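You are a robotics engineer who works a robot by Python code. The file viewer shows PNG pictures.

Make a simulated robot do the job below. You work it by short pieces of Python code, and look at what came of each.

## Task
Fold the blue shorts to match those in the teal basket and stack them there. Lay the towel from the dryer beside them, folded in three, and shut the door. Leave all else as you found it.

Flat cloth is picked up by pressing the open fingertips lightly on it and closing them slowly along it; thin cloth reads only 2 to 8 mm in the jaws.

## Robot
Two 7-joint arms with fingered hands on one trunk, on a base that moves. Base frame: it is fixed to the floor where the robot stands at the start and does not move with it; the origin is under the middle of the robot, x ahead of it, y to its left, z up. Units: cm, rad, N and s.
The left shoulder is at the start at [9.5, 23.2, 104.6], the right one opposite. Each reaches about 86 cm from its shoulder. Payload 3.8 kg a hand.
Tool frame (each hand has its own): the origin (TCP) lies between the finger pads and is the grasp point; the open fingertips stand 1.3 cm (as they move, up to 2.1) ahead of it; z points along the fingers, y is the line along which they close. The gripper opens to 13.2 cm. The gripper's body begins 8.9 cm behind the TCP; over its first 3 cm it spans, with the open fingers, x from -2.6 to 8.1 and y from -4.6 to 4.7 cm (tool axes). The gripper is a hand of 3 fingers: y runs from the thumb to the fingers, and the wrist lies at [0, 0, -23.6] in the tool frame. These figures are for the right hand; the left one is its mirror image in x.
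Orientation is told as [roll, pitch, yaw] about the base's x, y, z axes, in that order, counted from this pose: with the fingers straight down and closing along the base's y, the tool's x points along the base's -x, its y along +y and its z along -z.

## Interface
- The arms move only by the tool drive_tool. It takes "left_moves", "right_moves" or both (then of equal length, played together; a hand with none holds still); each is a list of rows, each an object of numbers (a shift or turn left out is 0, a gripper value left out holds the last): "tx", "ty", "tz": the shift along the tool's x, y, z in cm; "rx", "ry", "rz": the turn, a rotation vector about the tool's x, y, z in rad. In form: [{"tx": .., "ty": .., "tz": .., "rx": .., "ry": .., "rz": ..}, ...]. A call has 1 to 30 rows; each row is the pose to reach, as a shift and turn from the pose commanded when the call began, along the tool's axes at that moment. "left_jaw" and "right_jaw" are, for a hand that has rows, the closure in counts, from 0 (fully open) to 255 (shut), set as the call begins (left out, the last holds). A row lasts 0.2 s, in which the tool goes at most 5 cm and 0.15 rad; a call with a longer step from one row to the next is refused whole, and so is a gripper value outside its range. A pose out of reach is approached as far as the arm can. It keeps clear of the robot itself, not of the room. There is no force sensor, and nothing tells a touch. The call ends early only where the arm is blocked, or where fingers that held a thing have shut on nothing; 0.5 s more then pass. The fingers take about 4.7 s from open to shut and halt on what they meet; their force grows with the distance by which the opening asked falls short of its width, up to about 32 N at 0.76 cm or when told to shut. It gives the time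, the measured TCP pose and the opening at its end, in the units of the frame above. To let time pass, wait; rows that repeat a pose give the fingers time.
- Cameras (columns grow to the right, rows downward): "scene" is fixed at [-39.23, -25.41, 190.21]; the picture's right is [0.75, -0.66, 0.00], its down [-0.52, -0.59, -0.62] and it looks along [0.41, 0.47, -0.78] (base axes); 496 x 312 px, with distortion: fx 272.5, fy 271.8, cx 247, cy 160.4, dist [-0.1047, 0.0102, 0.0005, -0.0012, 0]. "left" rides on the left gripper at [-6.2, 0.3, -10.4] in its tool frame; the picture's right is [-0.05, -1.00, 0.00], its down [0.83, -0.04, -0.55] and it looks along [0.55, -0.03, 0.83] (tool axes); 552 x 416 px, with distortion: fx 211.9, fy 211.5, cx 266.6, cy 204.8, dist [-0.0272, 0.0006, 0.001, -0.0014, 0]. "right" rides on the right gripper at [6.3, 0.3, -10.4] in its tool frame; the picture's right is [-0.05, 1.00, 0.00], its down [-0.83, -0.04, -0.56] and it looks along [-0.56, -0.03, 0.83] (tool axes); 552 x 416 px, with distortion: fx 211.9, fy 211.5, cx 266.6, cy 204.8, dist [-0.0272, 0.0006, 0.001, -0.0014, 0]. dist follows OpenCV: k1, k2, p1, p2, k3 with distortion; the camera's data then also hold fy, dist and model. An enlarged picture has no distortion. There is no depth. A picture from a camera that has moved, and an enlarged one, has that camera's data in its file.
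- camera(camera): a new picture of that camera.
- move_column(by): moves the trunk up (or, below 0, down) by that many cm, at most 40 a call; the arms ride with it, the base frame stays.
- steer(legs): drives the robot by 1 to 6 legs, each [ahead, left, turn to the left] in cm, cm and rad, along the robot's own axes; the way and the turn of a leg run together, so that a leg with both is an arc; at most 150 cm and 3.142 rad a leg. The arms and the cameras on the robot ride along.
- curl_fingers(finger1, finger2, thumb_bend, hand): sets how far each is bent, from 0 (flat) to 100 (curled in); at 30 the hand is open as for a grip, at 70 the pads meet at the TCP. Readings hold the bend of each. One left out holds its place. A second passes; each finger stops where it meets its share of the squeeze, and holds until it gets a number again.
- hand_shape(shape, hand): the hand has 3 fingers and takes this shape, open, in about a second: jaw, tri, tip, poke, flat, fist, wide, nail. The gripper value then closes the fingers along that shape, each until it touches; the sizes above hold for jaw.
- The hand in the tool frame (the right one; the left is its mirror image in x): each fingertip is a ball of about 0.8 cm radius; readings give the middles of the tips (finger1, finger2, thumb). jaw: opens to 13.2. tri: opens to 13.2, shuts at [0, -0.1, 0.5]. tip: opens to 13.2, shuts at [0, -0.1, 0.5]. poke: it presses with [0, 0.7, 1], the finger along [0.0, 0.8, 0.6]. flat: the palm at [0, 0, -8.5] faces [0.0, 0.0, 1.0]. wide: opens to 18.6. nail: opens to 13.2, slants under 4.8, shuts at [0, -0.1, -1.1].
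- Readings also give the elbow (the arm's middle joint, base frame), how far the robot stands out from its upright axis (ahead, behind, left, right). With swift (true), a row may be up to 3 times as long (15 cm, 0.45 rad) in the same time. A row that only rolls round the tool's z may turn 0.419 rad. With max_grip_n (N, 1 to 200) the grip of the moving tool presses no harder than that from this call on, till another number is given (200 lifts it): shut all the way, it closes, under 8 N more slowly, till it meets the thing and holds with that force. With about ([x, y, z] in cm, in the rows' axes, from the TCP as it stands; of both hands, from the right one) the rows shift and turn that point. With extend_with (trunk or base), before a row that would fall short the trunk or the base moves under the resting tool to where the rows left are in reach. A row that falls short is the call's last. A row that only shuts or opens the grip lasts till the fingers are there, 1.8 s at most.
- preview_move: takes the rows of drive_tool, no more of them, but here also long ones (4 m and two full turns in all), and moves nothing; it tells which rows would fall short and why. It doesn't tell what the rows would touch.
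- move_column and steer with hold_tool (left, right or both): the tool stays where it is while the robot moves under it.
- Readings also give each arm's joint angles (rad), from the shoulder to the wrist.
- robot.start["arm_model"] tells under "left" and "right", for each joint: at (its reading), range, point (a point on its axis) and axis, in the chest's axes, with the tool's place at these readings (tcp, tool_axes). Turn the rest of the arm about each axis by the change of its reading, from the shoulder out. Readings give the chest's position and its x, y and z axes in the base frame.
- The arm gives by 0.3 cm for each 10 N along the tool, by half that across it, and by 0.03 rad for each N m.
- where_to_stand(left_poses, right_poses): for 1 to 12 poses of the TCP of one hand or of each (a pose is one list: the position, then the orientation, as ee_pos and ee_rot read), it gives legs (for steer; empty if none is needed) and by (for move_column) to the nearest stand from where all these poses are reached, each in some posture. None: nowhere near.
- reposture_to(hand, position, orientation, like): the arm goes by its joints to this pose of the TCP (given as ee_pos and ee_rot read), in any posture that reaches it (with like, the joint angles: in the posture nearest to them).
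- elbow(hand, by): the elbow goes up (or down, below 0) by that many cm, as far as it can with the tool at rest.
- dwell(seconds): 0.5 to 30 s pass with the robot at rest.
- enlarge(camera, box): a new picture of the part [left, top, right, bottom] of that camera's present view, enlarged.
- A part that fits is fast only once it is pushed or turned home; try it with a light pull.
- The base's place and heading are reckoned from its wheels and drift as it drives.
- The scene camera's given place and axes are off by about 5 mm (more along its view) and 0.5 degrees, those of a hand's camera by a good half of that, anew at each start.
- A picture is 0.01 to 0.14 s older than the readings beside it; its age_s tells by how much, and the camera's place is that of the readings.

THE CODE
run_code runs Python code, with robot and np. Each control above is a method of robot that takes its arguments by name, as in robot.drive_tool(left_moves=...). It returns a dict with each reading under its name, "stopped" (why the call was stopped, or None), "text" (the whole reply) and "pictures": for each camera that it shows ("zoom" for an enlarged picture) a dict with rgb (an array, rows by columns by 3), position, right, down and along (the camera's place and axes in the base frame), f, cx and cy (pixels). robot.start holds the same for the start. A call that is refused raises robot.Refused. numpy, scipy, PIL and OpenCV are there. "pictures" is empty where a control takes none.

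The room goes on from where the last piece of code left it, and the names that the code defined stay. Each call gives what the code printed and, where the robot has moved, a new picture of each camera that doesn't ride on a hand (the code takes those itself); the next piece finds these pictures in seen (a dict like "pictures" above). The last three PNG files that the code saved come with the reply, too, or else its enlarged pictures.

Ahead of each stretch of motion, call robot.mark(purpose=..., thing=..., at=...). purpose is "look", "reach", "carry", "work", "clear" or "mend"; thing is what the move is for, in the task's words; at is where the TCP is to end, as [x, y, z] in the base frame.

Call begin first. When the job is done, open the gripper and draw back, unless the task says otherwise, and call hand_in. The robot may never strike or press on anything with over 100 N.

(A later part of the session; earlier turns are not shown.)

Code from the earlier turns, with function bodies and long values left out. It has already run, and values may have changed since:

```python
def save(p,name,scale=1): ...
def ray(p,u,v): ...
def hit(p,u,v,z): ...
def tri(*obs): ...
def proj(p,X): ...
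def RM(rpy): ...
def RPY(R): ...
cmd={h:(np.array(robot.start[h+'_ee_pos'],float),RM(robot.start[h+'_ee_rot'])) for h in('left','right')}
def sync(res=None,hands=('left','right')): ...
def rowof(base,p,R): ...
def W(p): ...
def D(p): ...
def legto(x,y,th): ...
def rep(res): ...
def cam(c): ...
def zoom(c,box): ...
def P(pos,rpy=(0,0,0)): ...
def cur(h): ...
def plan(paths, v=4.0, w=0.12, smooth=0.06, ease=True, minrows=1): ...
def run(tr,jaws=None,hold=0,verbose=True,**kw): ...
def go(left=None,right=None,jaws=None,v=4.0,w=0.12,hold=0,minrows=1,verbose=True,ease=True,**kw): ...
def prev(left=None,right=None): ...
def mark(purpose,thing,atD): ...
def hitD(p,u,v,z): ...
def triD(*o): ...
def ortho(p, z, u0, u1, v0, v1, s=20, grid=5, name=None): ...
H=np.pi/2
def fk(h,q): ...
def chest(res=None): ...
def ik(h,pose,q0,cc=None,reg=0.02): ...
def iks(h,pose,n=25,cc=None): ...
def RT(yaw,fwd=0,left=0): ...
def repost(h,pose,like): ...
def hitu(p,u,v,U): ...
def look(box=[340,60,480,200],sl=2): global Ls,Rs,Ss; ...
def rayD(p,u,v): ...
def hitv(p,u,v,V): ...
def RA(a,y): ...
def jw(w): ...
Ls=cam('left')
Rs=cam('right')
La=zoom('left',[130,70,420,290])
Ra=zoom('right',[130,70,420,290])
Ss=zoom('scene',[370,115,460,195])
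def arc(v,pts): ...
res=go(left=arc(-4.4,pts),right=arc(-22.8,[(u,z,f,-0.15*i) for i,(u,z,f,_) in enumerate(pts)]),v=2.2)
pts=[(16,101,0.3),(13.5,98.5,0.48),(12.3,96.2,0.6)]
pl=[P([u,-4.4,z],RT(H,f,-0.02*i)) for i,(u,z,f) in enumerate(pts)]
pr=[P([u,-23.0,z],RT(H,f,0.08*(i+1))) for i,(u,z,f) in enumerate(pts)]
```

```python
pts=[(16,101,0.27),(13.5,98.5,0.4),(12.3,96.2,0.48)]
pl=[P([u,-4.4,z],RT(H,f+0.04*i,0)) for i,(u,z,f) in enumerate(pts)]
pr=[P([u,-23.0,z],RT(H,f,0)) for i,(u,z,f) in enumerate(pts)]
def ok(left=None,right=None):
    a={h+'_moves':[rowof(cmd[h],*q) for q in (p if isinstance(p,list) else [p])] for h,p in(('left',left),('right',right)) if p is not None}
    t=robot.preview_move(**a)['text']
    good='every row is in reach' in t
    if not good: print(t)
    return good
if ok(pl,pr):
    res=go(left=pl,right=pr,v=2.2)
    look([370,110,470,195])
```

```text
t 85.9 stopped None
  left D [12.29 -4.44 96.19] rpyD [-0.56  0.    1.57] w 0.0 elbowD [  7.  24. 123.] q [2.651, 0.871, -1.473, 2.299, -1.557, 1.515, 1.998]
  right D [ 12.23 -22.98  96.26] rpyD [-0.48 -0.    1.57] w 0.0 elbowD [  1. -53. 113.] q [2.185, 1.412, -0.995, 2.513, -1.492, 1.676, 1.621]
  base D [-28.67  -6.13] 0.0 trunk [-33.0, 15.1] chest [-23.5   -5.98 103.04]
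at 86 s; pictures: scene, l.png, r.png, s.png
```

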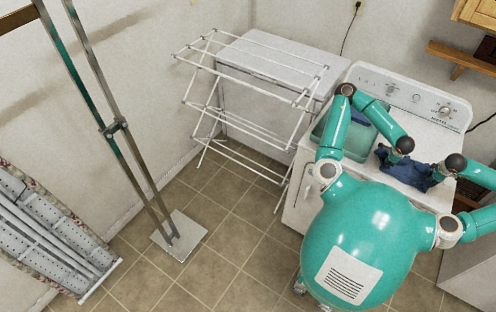

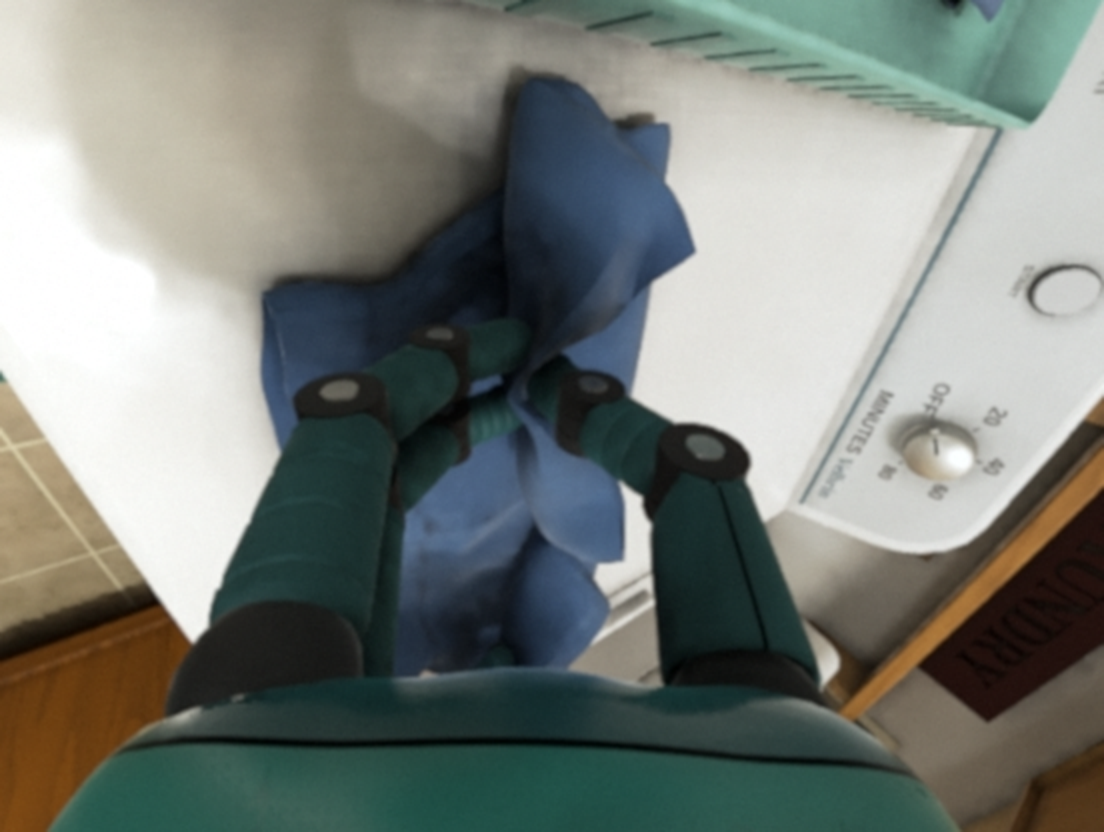

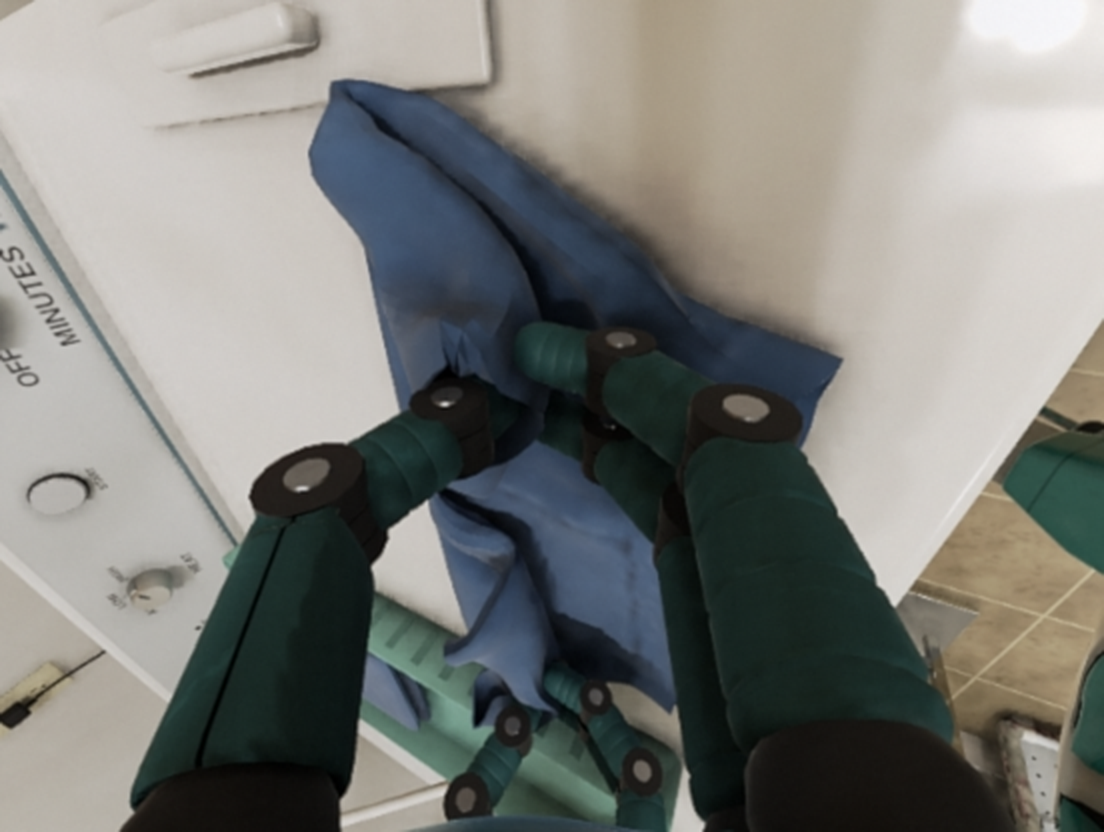

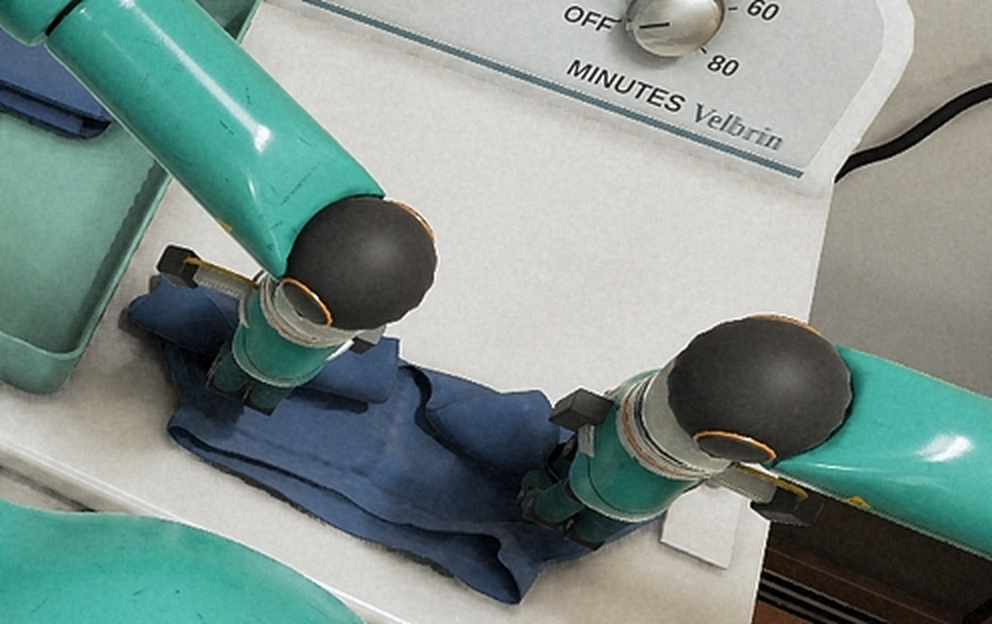

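```python
mark('clear','blue shorts (let go of the hems)',[7,-4.4,96])
res=run({'left':[P([12.4,-4.4,96.3],RT(H,0.5))]*3+[P([12.4,-4.4,96.3],RT(H,0.42))]*3,'right':[P([12.4,-23,96.3],RT(H,0.45))]*3+[P([12.4,-23,96.3],RT(H,0.4))]*3},jaws={'left':jw(4.5),'right':jw(4.5)})
look([370,110,470,195])
```

```text
t 87.6 stopped None
  left D [12.39 -4.41 96.34] rpyD [-0.43  0.01  1.57] w 4.55 elbowD [  7.  25. 122.] q [2.611, 0.901, -1.44, 2.21, -1.442, 1.497, 1.869]
  right D [ 12.29 -22.95  96.32] rpyD [-0.4  -0.    1.57] w 4.52 elbowD [  2. -52. 113.] q [2.182, 1.401, -0.998, 2.445, -1.426, 1.681, 1.567]
  base D [-28.67  -6.12] 0.0 trunk [-33.0, 15.1] chest [-23.52  -5.98 103.04]
at 88 s; pictures: scene, l.png, r.png, s.png
```

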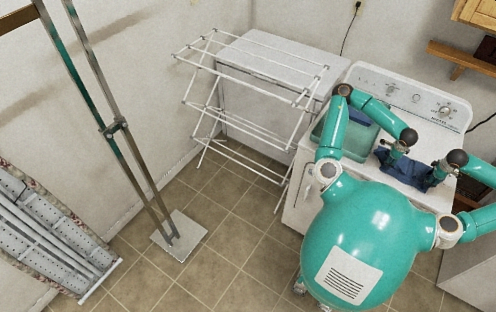

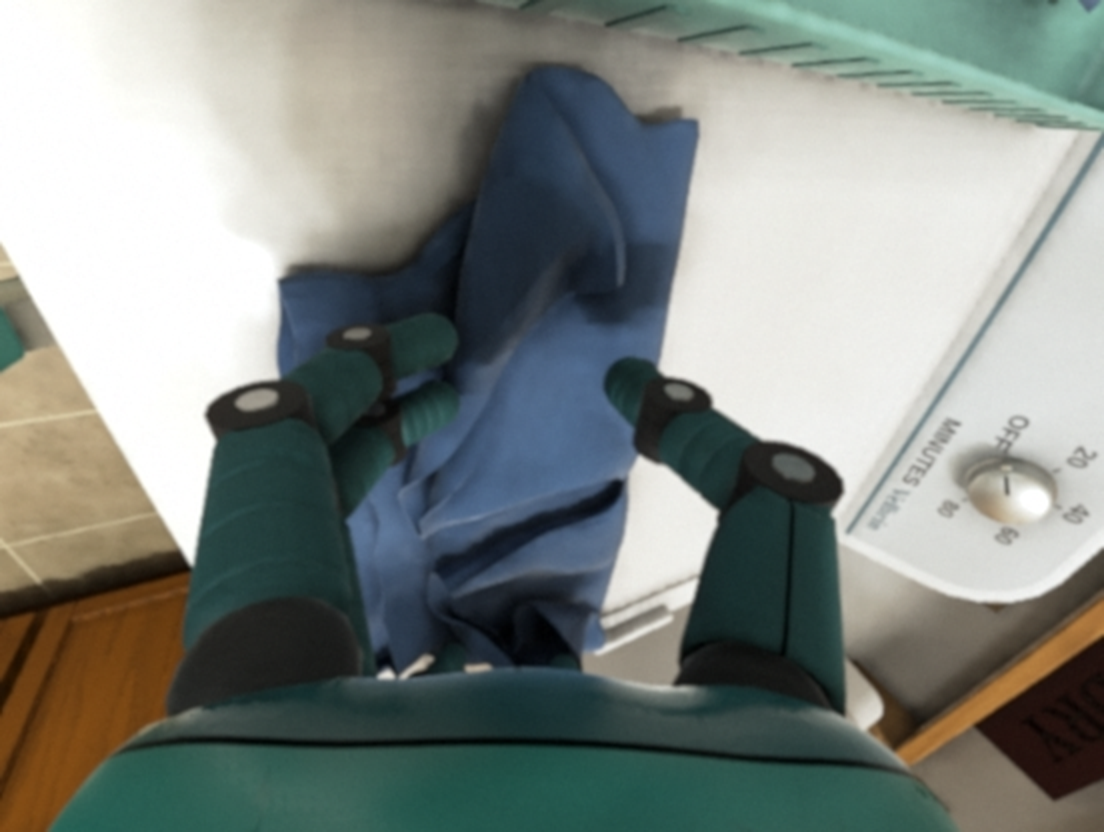

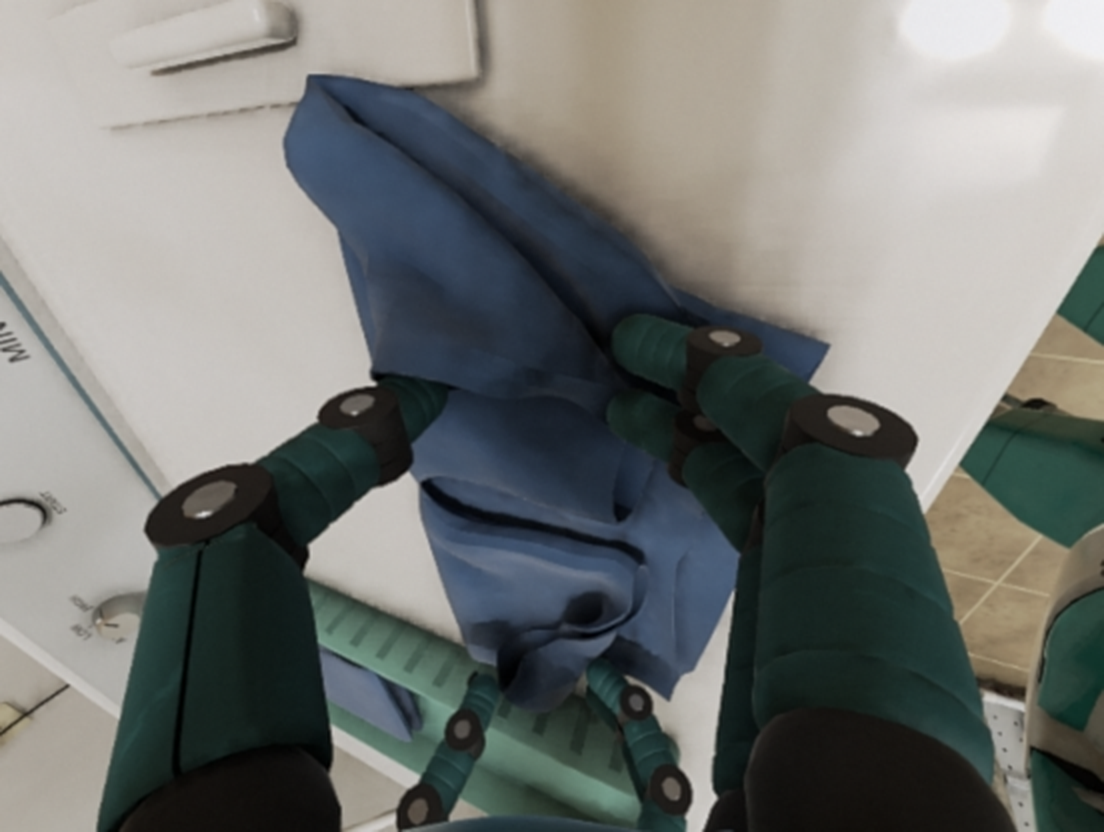

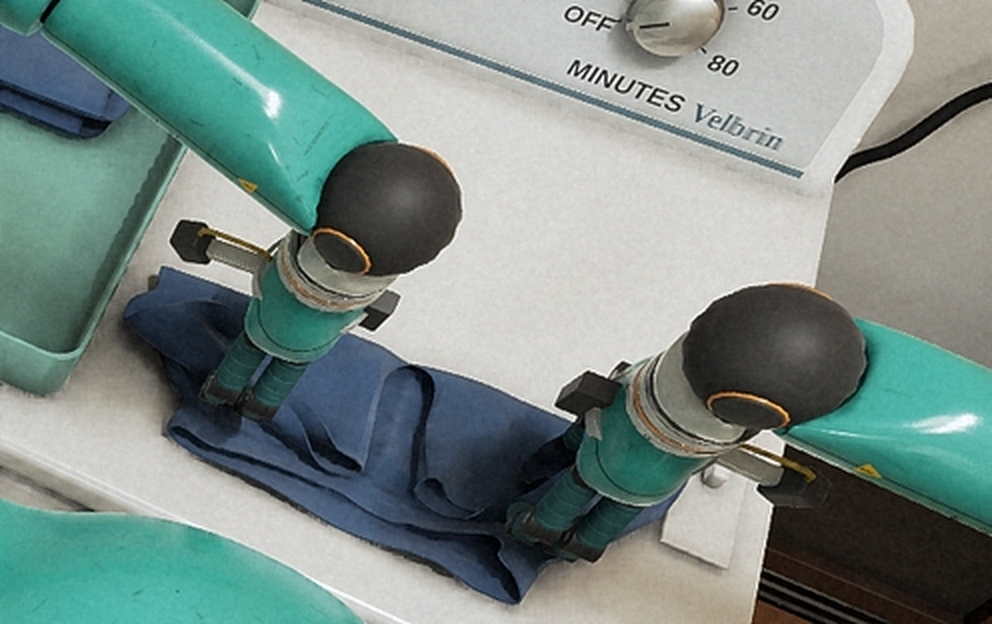

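```python
La=zoom('left',[190,20,390,200]); save(La,'l.png',2)
Ra=zoom('right',[130,30,350,220]); save(Ra,'r.png',2)
Rb=zoom('right',[200,250,350,370]); save(Rb,'r2.png',2)
print(triD((Ls,618/2,286/2),(Rs,503/2,690/2)))
for z_ in(94,96,98): print(z_,hitD(Ls,618/2,286/2,z_),hitD(Rs,375/2,375/2,z_))
print('crease',hitD(Ls,697/2,122/2,93),hitD(Ls,630/2,470/2,93.3),hitD(Rs,310/2,77/2,93),hitD(Rs,420/2,480/2,93.3),'waist',hitD(Ls,280/2,280/2,92.5),hitD(Rs,828/2,345/2,92.5))
```

```text
(array([14.97, -1.71, 96.49]), [0.35, 0.35])
94 [16.39 -2.55 94.  ] [ 20.8  -20.76  94.  ]
96 [14.9 -1.8 96. ] [ 18.6  -22.21  96.  ]
98 [13.4  -1.05 98.  ] [ 16.4  -23.66  98.  ]
crease [19.2   2.28 93.  ] [ 19.55 -12.47  93.3 ] [ 20.94 -31.2   93.  ] [ 20.6  -14.01  93.3 ] waist [ 6.39 -2.   92.5 ] [  4.56 -23.74  92.5 ]
at 88 s; pictures: l.png, r.png, r2.png
```

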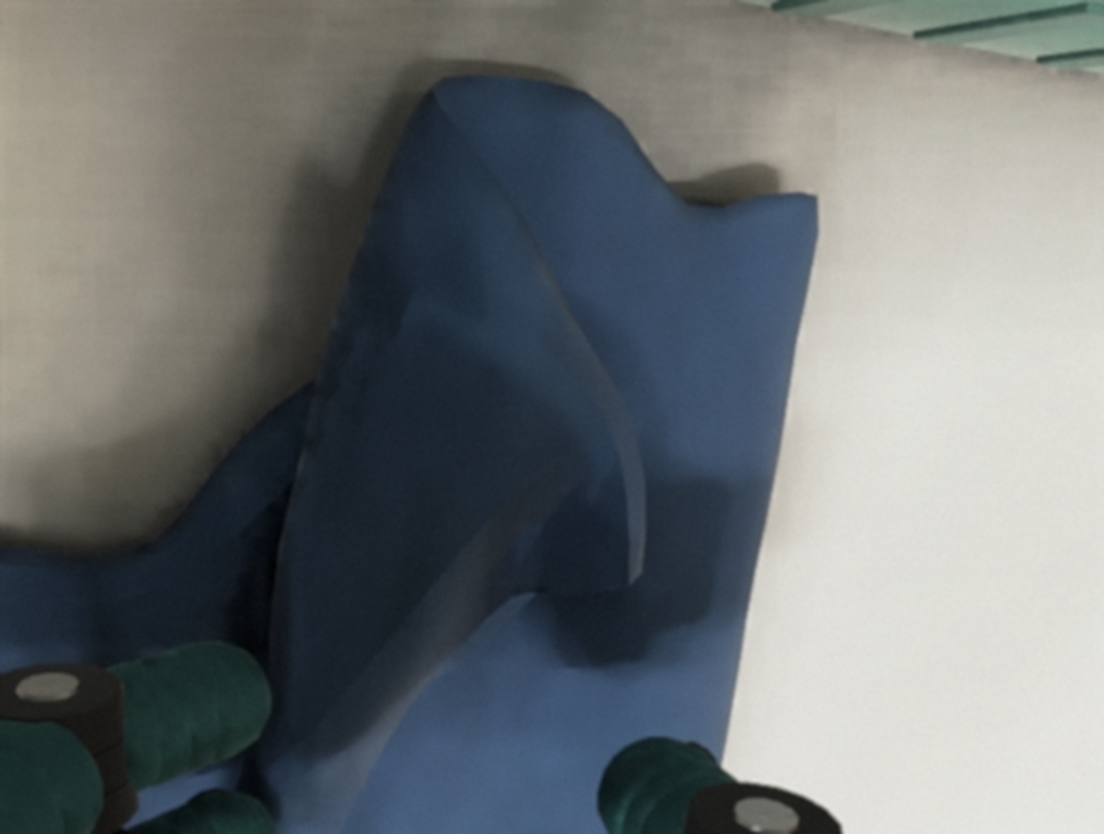

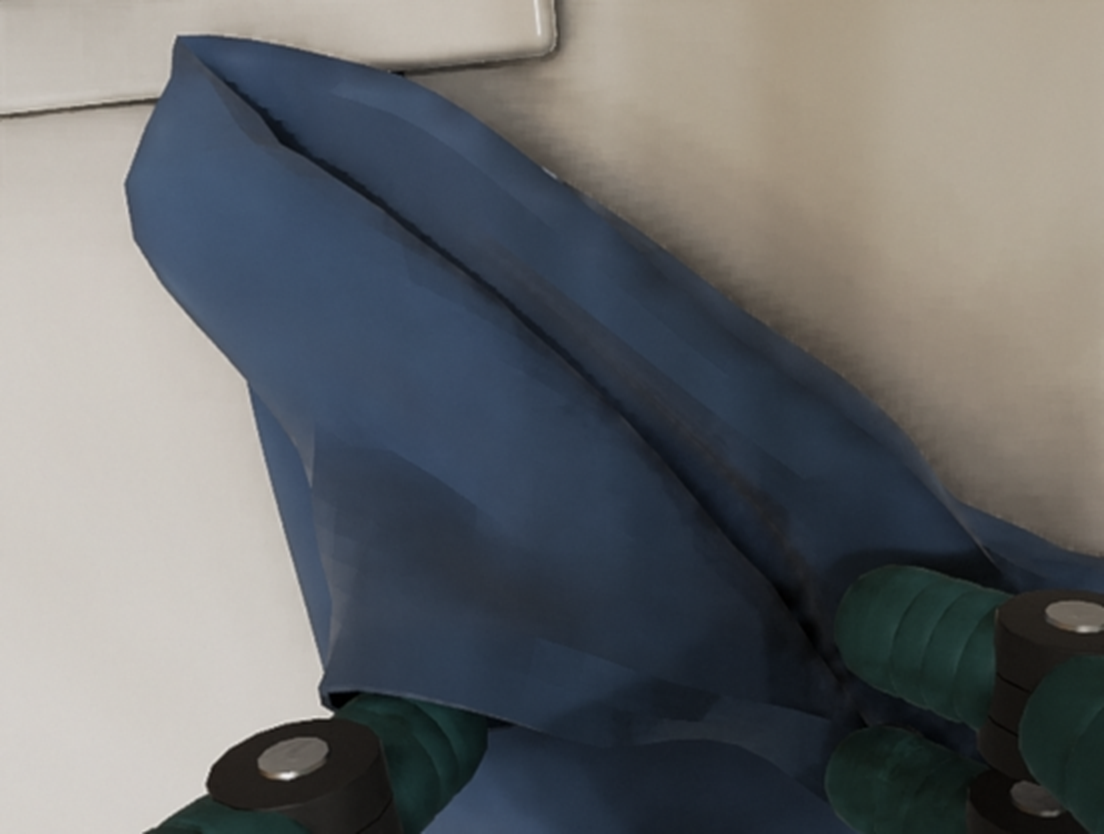

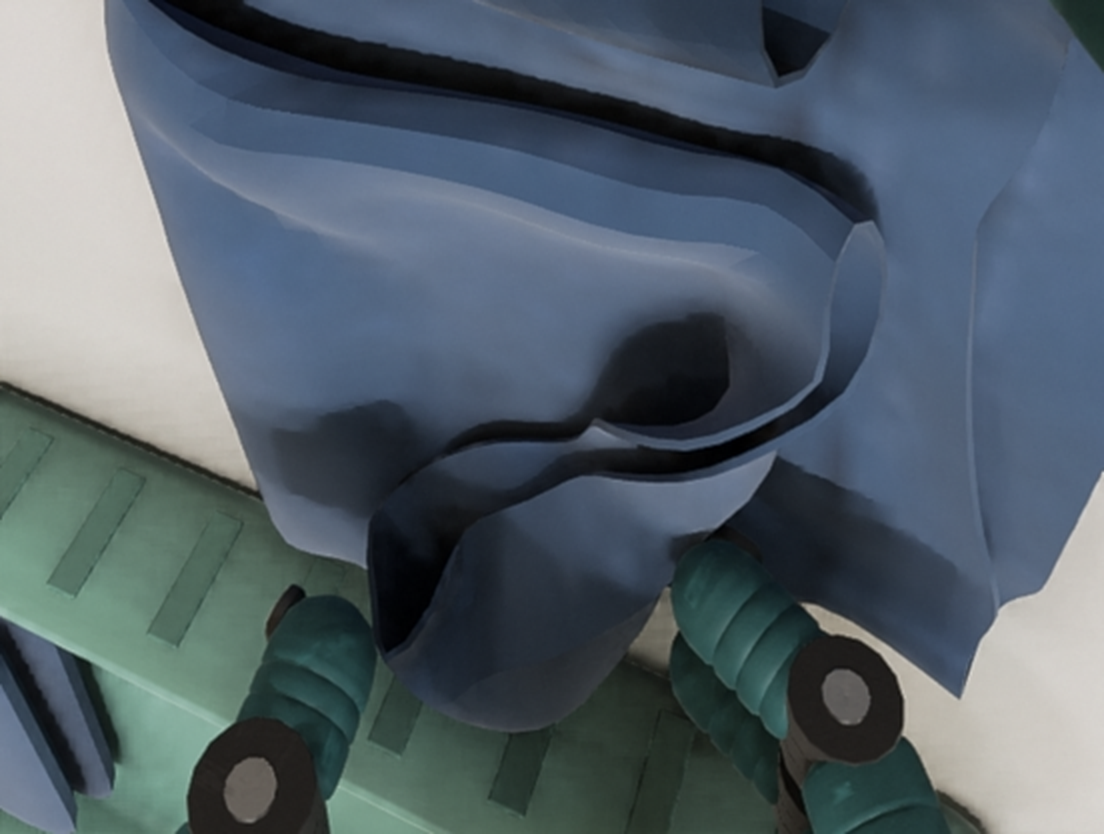

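```python
mark('reach','blue shorts (outer hem corners)',[14,-0.6,96.3])
pl=[P([13.9,-3.8,96.5],RT(H,0.1)),P([14,-0.6,96.2],RT(H,0.0))]
pr=[P([13.6,-24.3,96.6],RT(H+0.45,0.15)),P([16,-25.3,96.3],RT(H+0.86,0.0))]
if ok(pl,pr):
    res=go(left=pl,right=pr,v=2.0,w=0.13)
    La=zoom('left',[130,70,420,290]); save(La,'l.png',2)
    Ra=zoom('right',[130,70,420,290]); save(Ra,'r.png',2)
    Ss=zoom('scene',[370,120,460,195]); save(Ss,'s.png',2.5)
```

```text
t 89.8 stopped None
  left D [13.99 -0.54 96.25] rpyD [-0.    0.    1.57] w 4.55 elbowD [  8.  29. 118.] q [2.456, 1.0, -1.389, 1.922, -1.117, 1.593, 1.463]
  right D [ 15.94 -25.29  96.28] rpyD [-0.01 -0.    2.43] w 4.52 elbowD [  4. -51. 111.] q [2.079, 1.321, -0.993, 2.0, -1.216, 1.836, 0.374]
  base D [-28.67  -6.13] 0.0 trunk [-33.0, 15.1] chest [-23.5   -5.98 103.02]
at 90 s; pictures: scene, l.png, r.png, s.png
```

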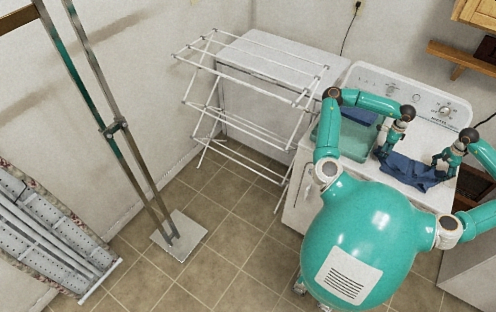

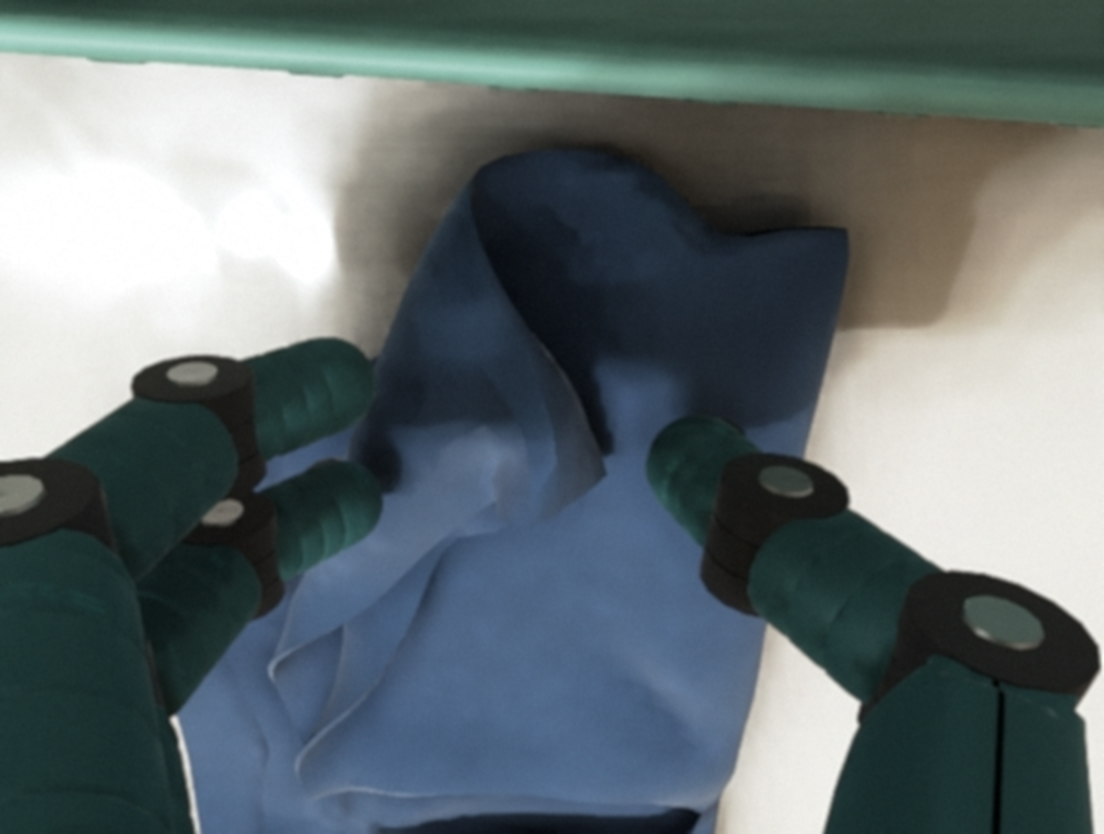

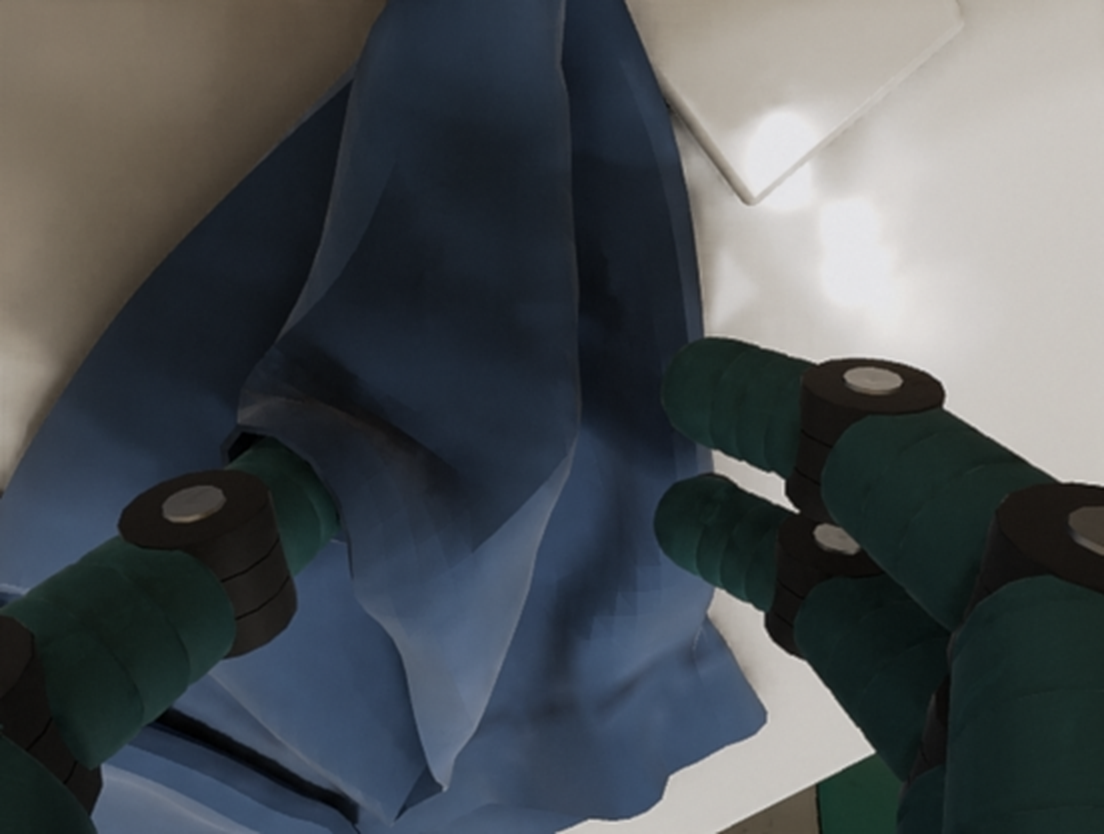

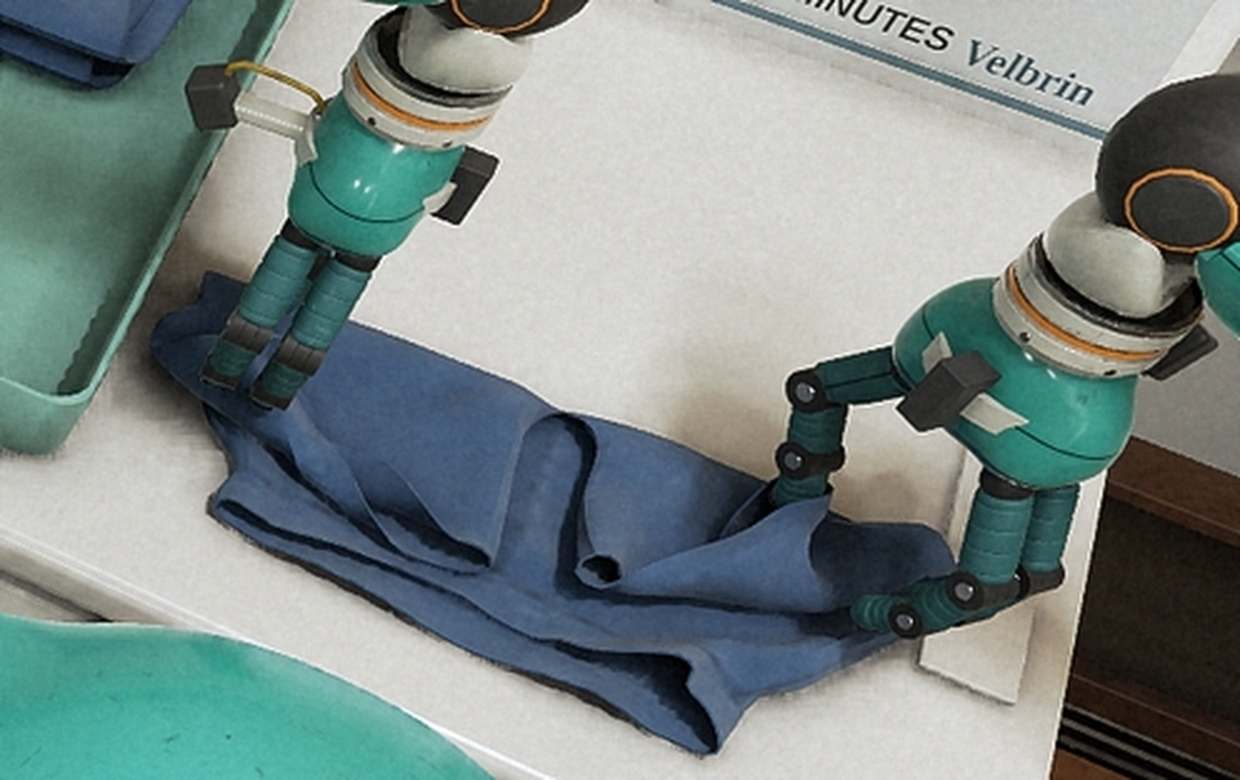

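```python
mark('work','blue shorts (lay the hem corners out)',[13.7,1.3,95.8])
res=run({'left':[P([13.8,-0.7,95.4],RT(H,0.0))]*7,'right':[P([16,-25.3,95.9],RT(H+0.86,0.0))]*7},jaws={'left':255,'right':255})
print(res['left_fingertips'],res['right_fingertips'])
La=zoom('left',[130,70,420,290]); save(La,'l.png',2)
Ra=zoom('right',[130,70,420,290]); save(Ra,'r.png',2)
Ss=zoom('scene',[370,120,460,195]); save(Ss,'s.png',2.5)
```

```text
t 91.7 stopped None
  left D [13.8  -0.68 95.42] rpyD [-0.    0.    1.57] w 0.0 elbowD [  8.  29. 118.] q [2.443, 0.998, -1.395, 1.939, -1.131, 1.578, 1.477]
  right D [ 15.93 -25.25  95.91] rpyD [-0.01 -0.    2.43] w 0.0 elbowD [  4. -51. 111.] q [2.07, 1.321, -0.995, 2.005, -1.222, 1.829, 0.375]
  base D [-28.67  -6.12] 0.0 trunk [-33.0, 15.1] chest [-23.49  -5.97 103.02]
[[-1.21, 0.78, 0.54], [1.27, 0.78, 0.59], [0.0, -0.84, 0.46]] [[1.15, 0.73, 0.61], [-1.25, 0.68, 0.57], [-0.04, -0.82, 0.44]]
at 93 s; pictures: scene, l.png, r.png, s.png
```

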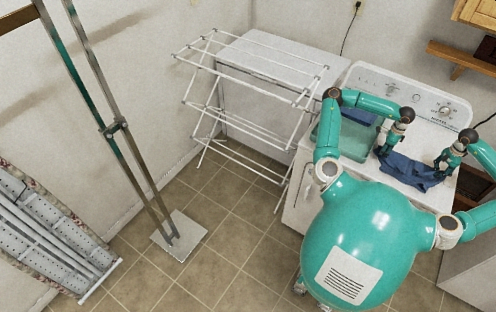

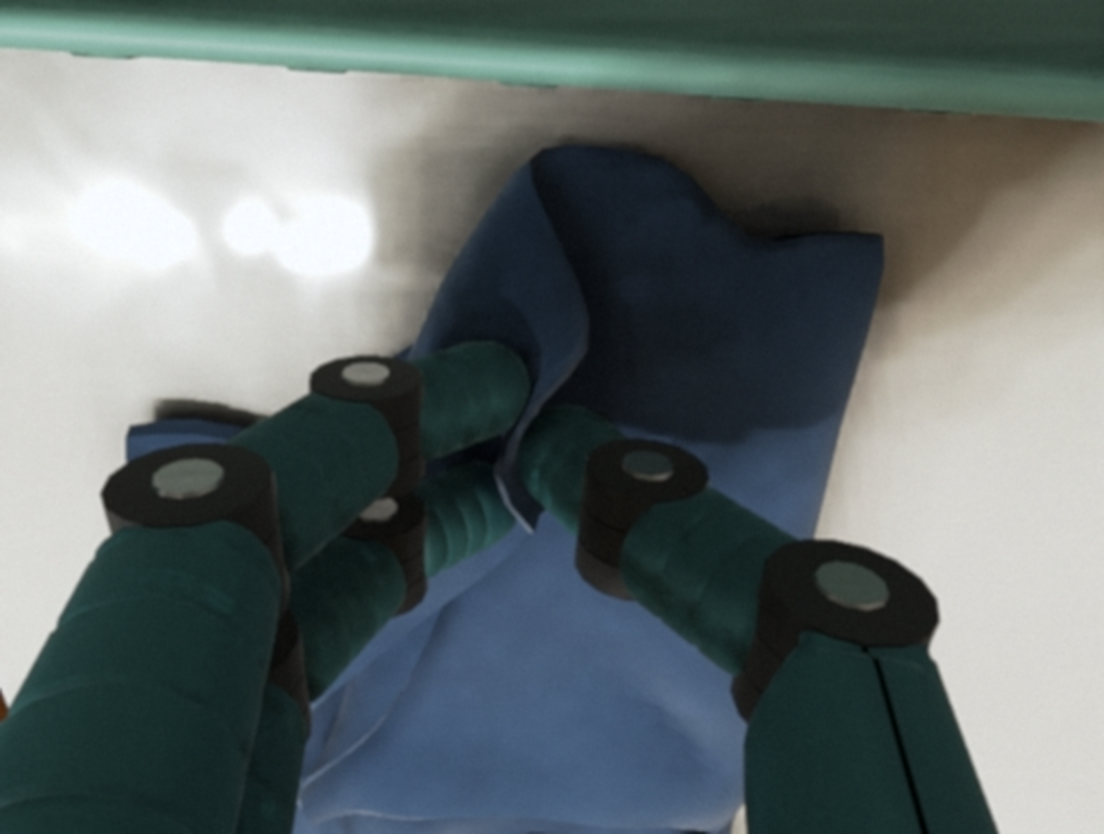

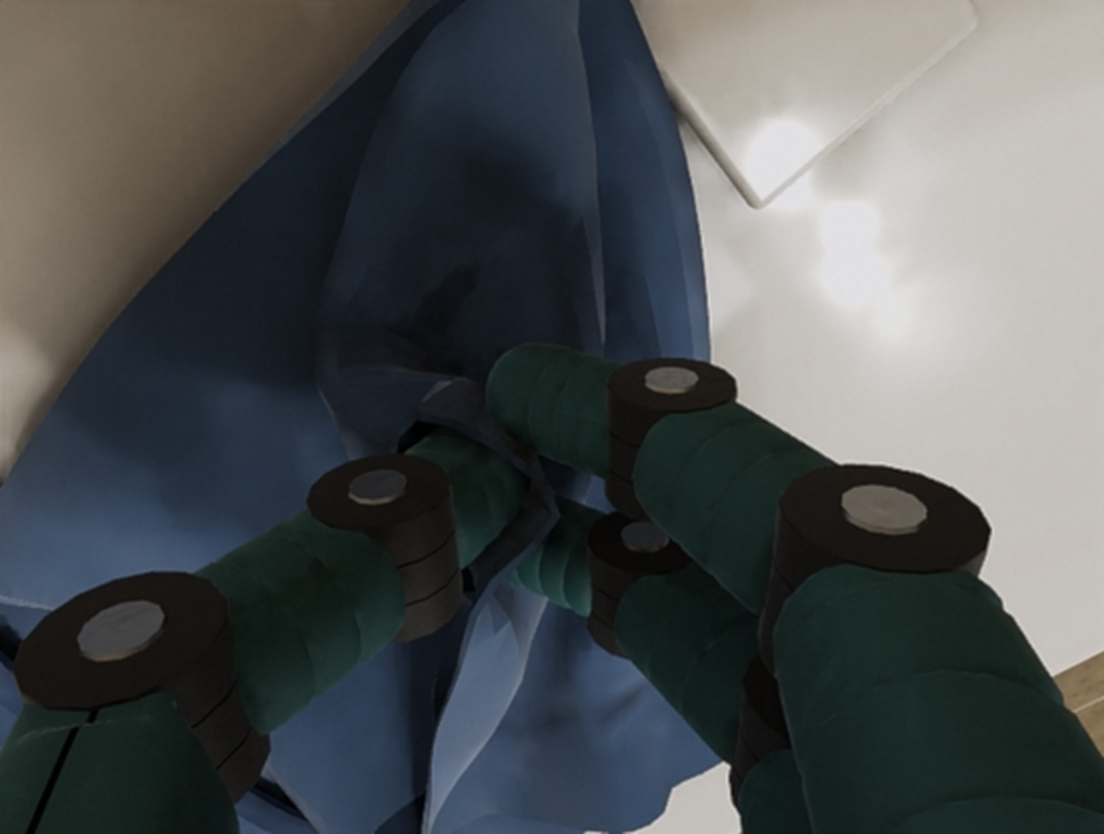

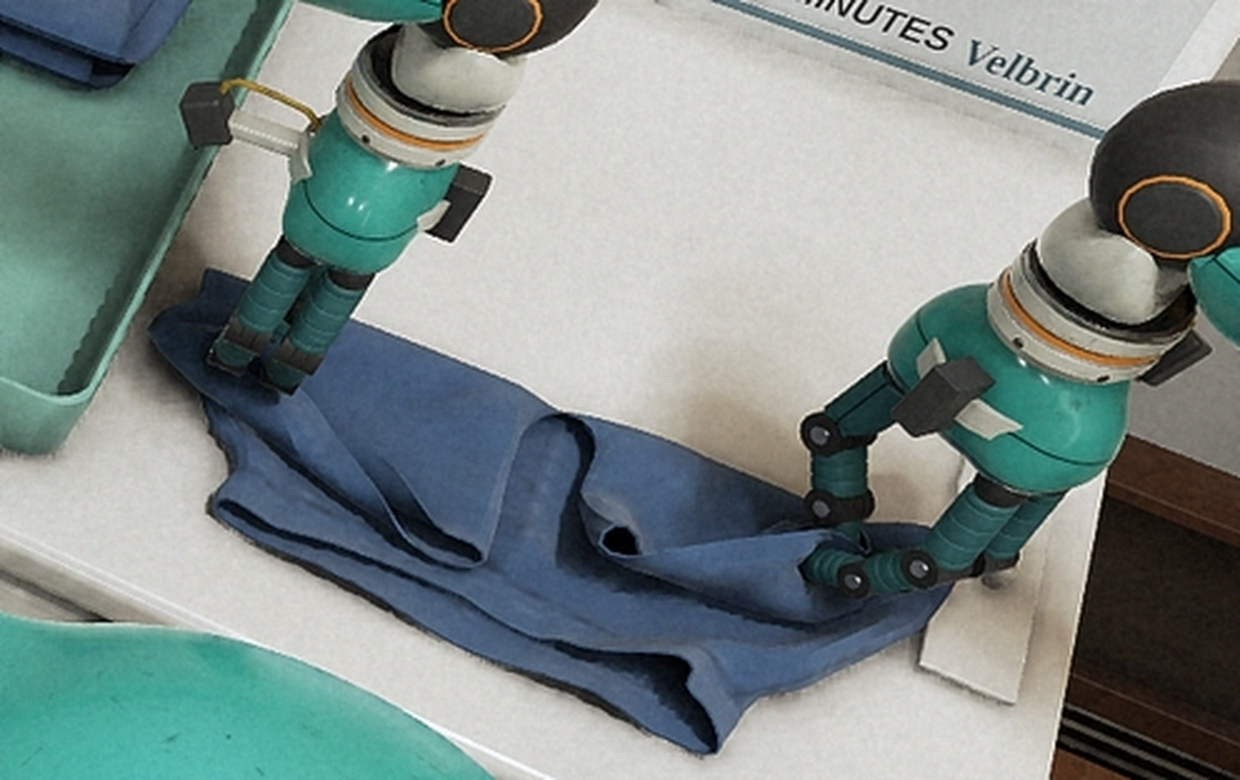

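```python
pl=[P([17,0.5,100],RT(H-0.1,0)),P([22,1.6,102.3],RT(H-0.25,0.0))]
pr=[P([18,-27,100],RT(H+0.6,0)),P([21,-28.6,102],RT(H+0.3,0.0))]
if ok(pl,pr):
    res=go(left=pl,right=pr,v=2.4,w=0.13)
    look([370,110,470,195])
```

```text
t 94.3 stopped None
  left D [ 21.95   1.64 102.28] rpyD [0.   0.   1.32] w 0.0 elbowD [  8.  27. 119.] q [2.485, 0.956, -1.367, 1.534, -1.127, 1.777, 0.922]
  right D [ 20.97 -28.61 102.04] rpyD [-0.   -0.    1.87] w 0.0 elbowD [  3. -50. 116.] q [2.361, 1.337, -1.269, 1.705, -1.166, 1.866, 0.665]
  base D [-28.67  -6.12] 0.0 trunk [-33.0, 15.1] chest [-23.46  -5.97 102.93]
at 95 s; pictures: scene, l.png, r.png, s.png
```

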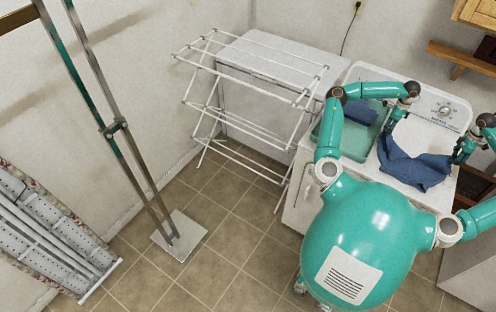

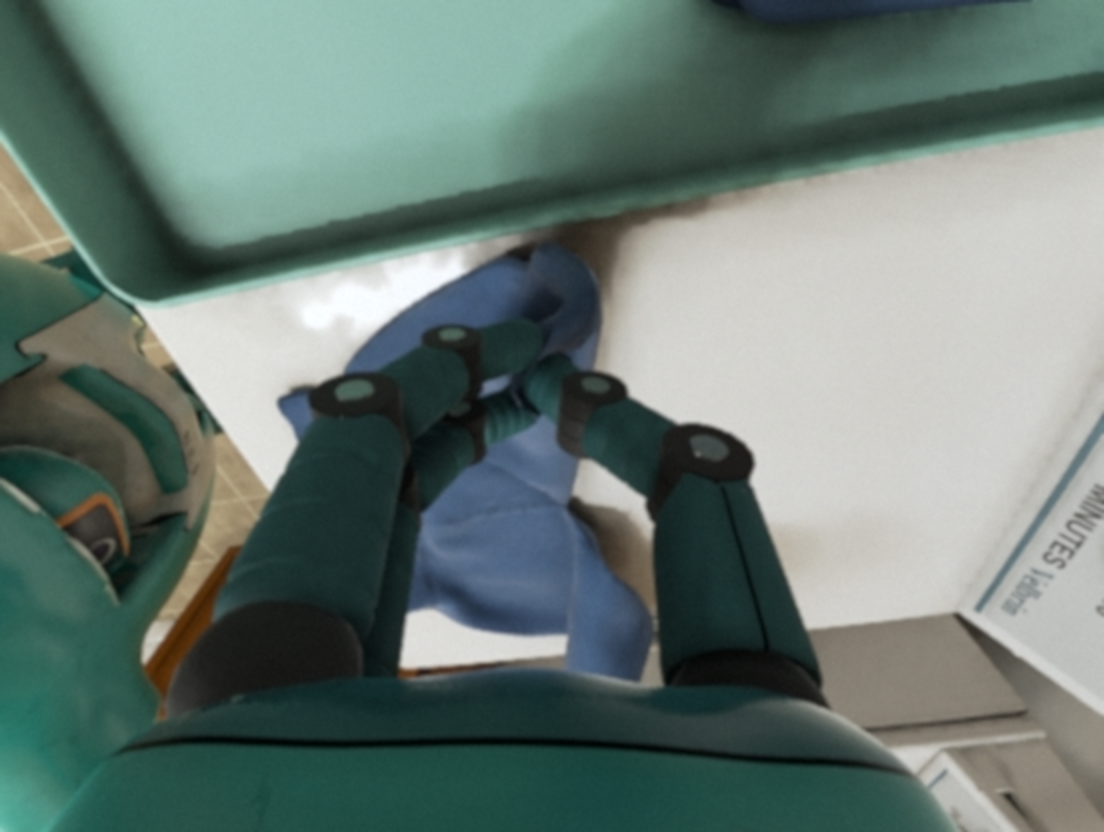

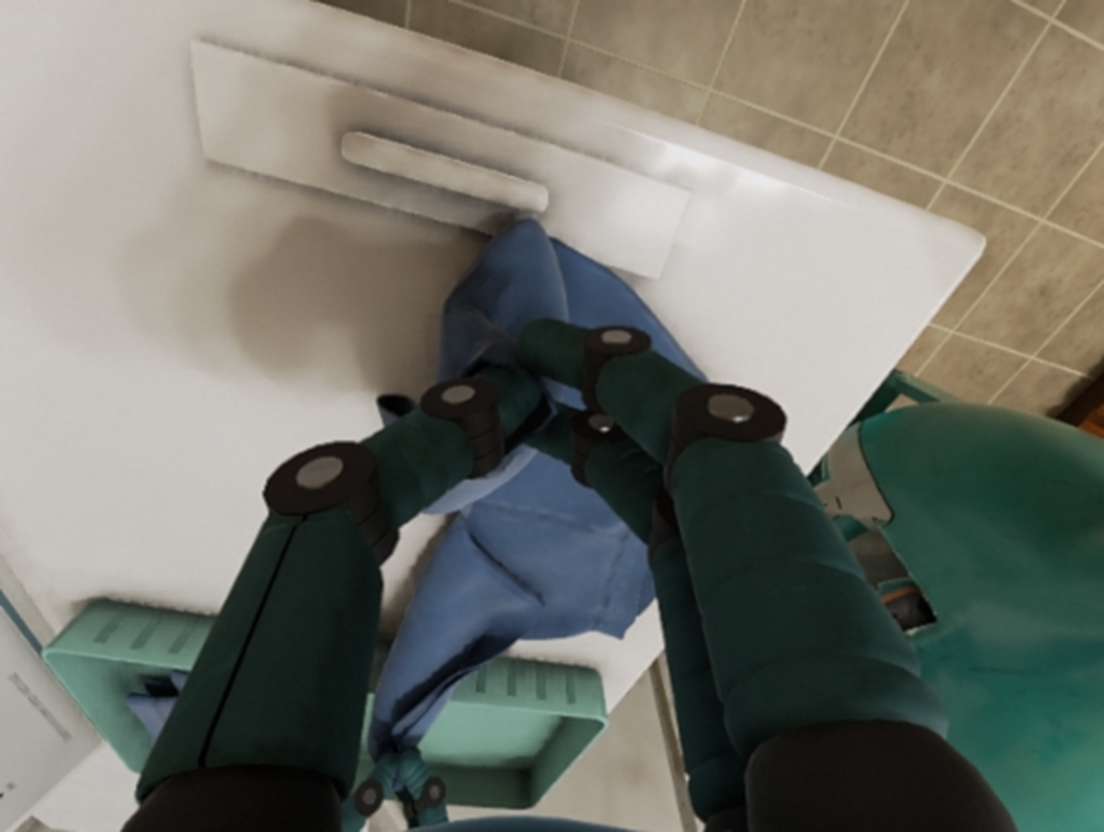

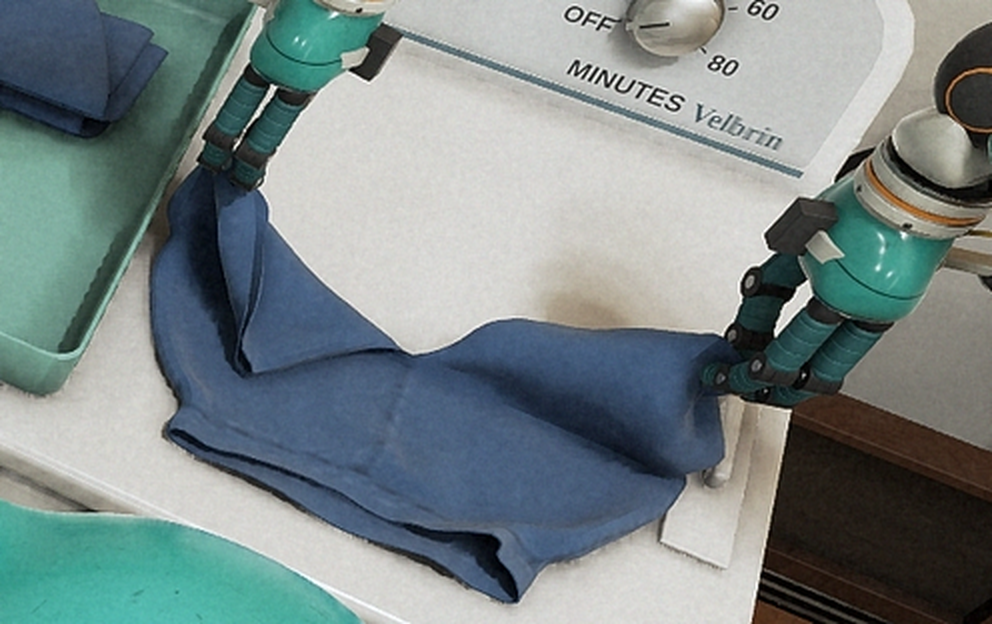

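```python
pl=[P([18,1.4,101],RT(H-0.25,0.1)),P([15,1.2,98.5],RT(H-0.25,0.2))]
pr=[P([16.5,-28,102],RT(H+0.6,0.1)),P([13,-28,99.5],RT(H+0.75,0.2))]
if ok(pl,pr):
    res=go(left=pl,right=pr,v=2.4,w=0.13)
    look([370,110,470,195])
```

```text
t 96.2 stopped None
  left D [14.98  1.21 98.52] rpyD [-0.19 -0.04  1.33] w 0.0 elbowD [  7.  31. 119.] q [2.496, 1.079, -1.342, 2.042, -1.243, 1.602, 1.276]
  right D [ 12.95 -27.92  99.54] rpyD [-0.15  0.14  2.31] w 0.0 elbowD [ -2. -55. 115.] q [2.313, 1.55, -1.134, 2.222, -1.192, 1.712, 0.496]
  base D [-28.67  -6.12] 0.0 trunk [-33.0, 15.1] chest [-23.46  -5.96 102.93]
at 96 s; pictures: scene, l.png, r.png, s.png
```

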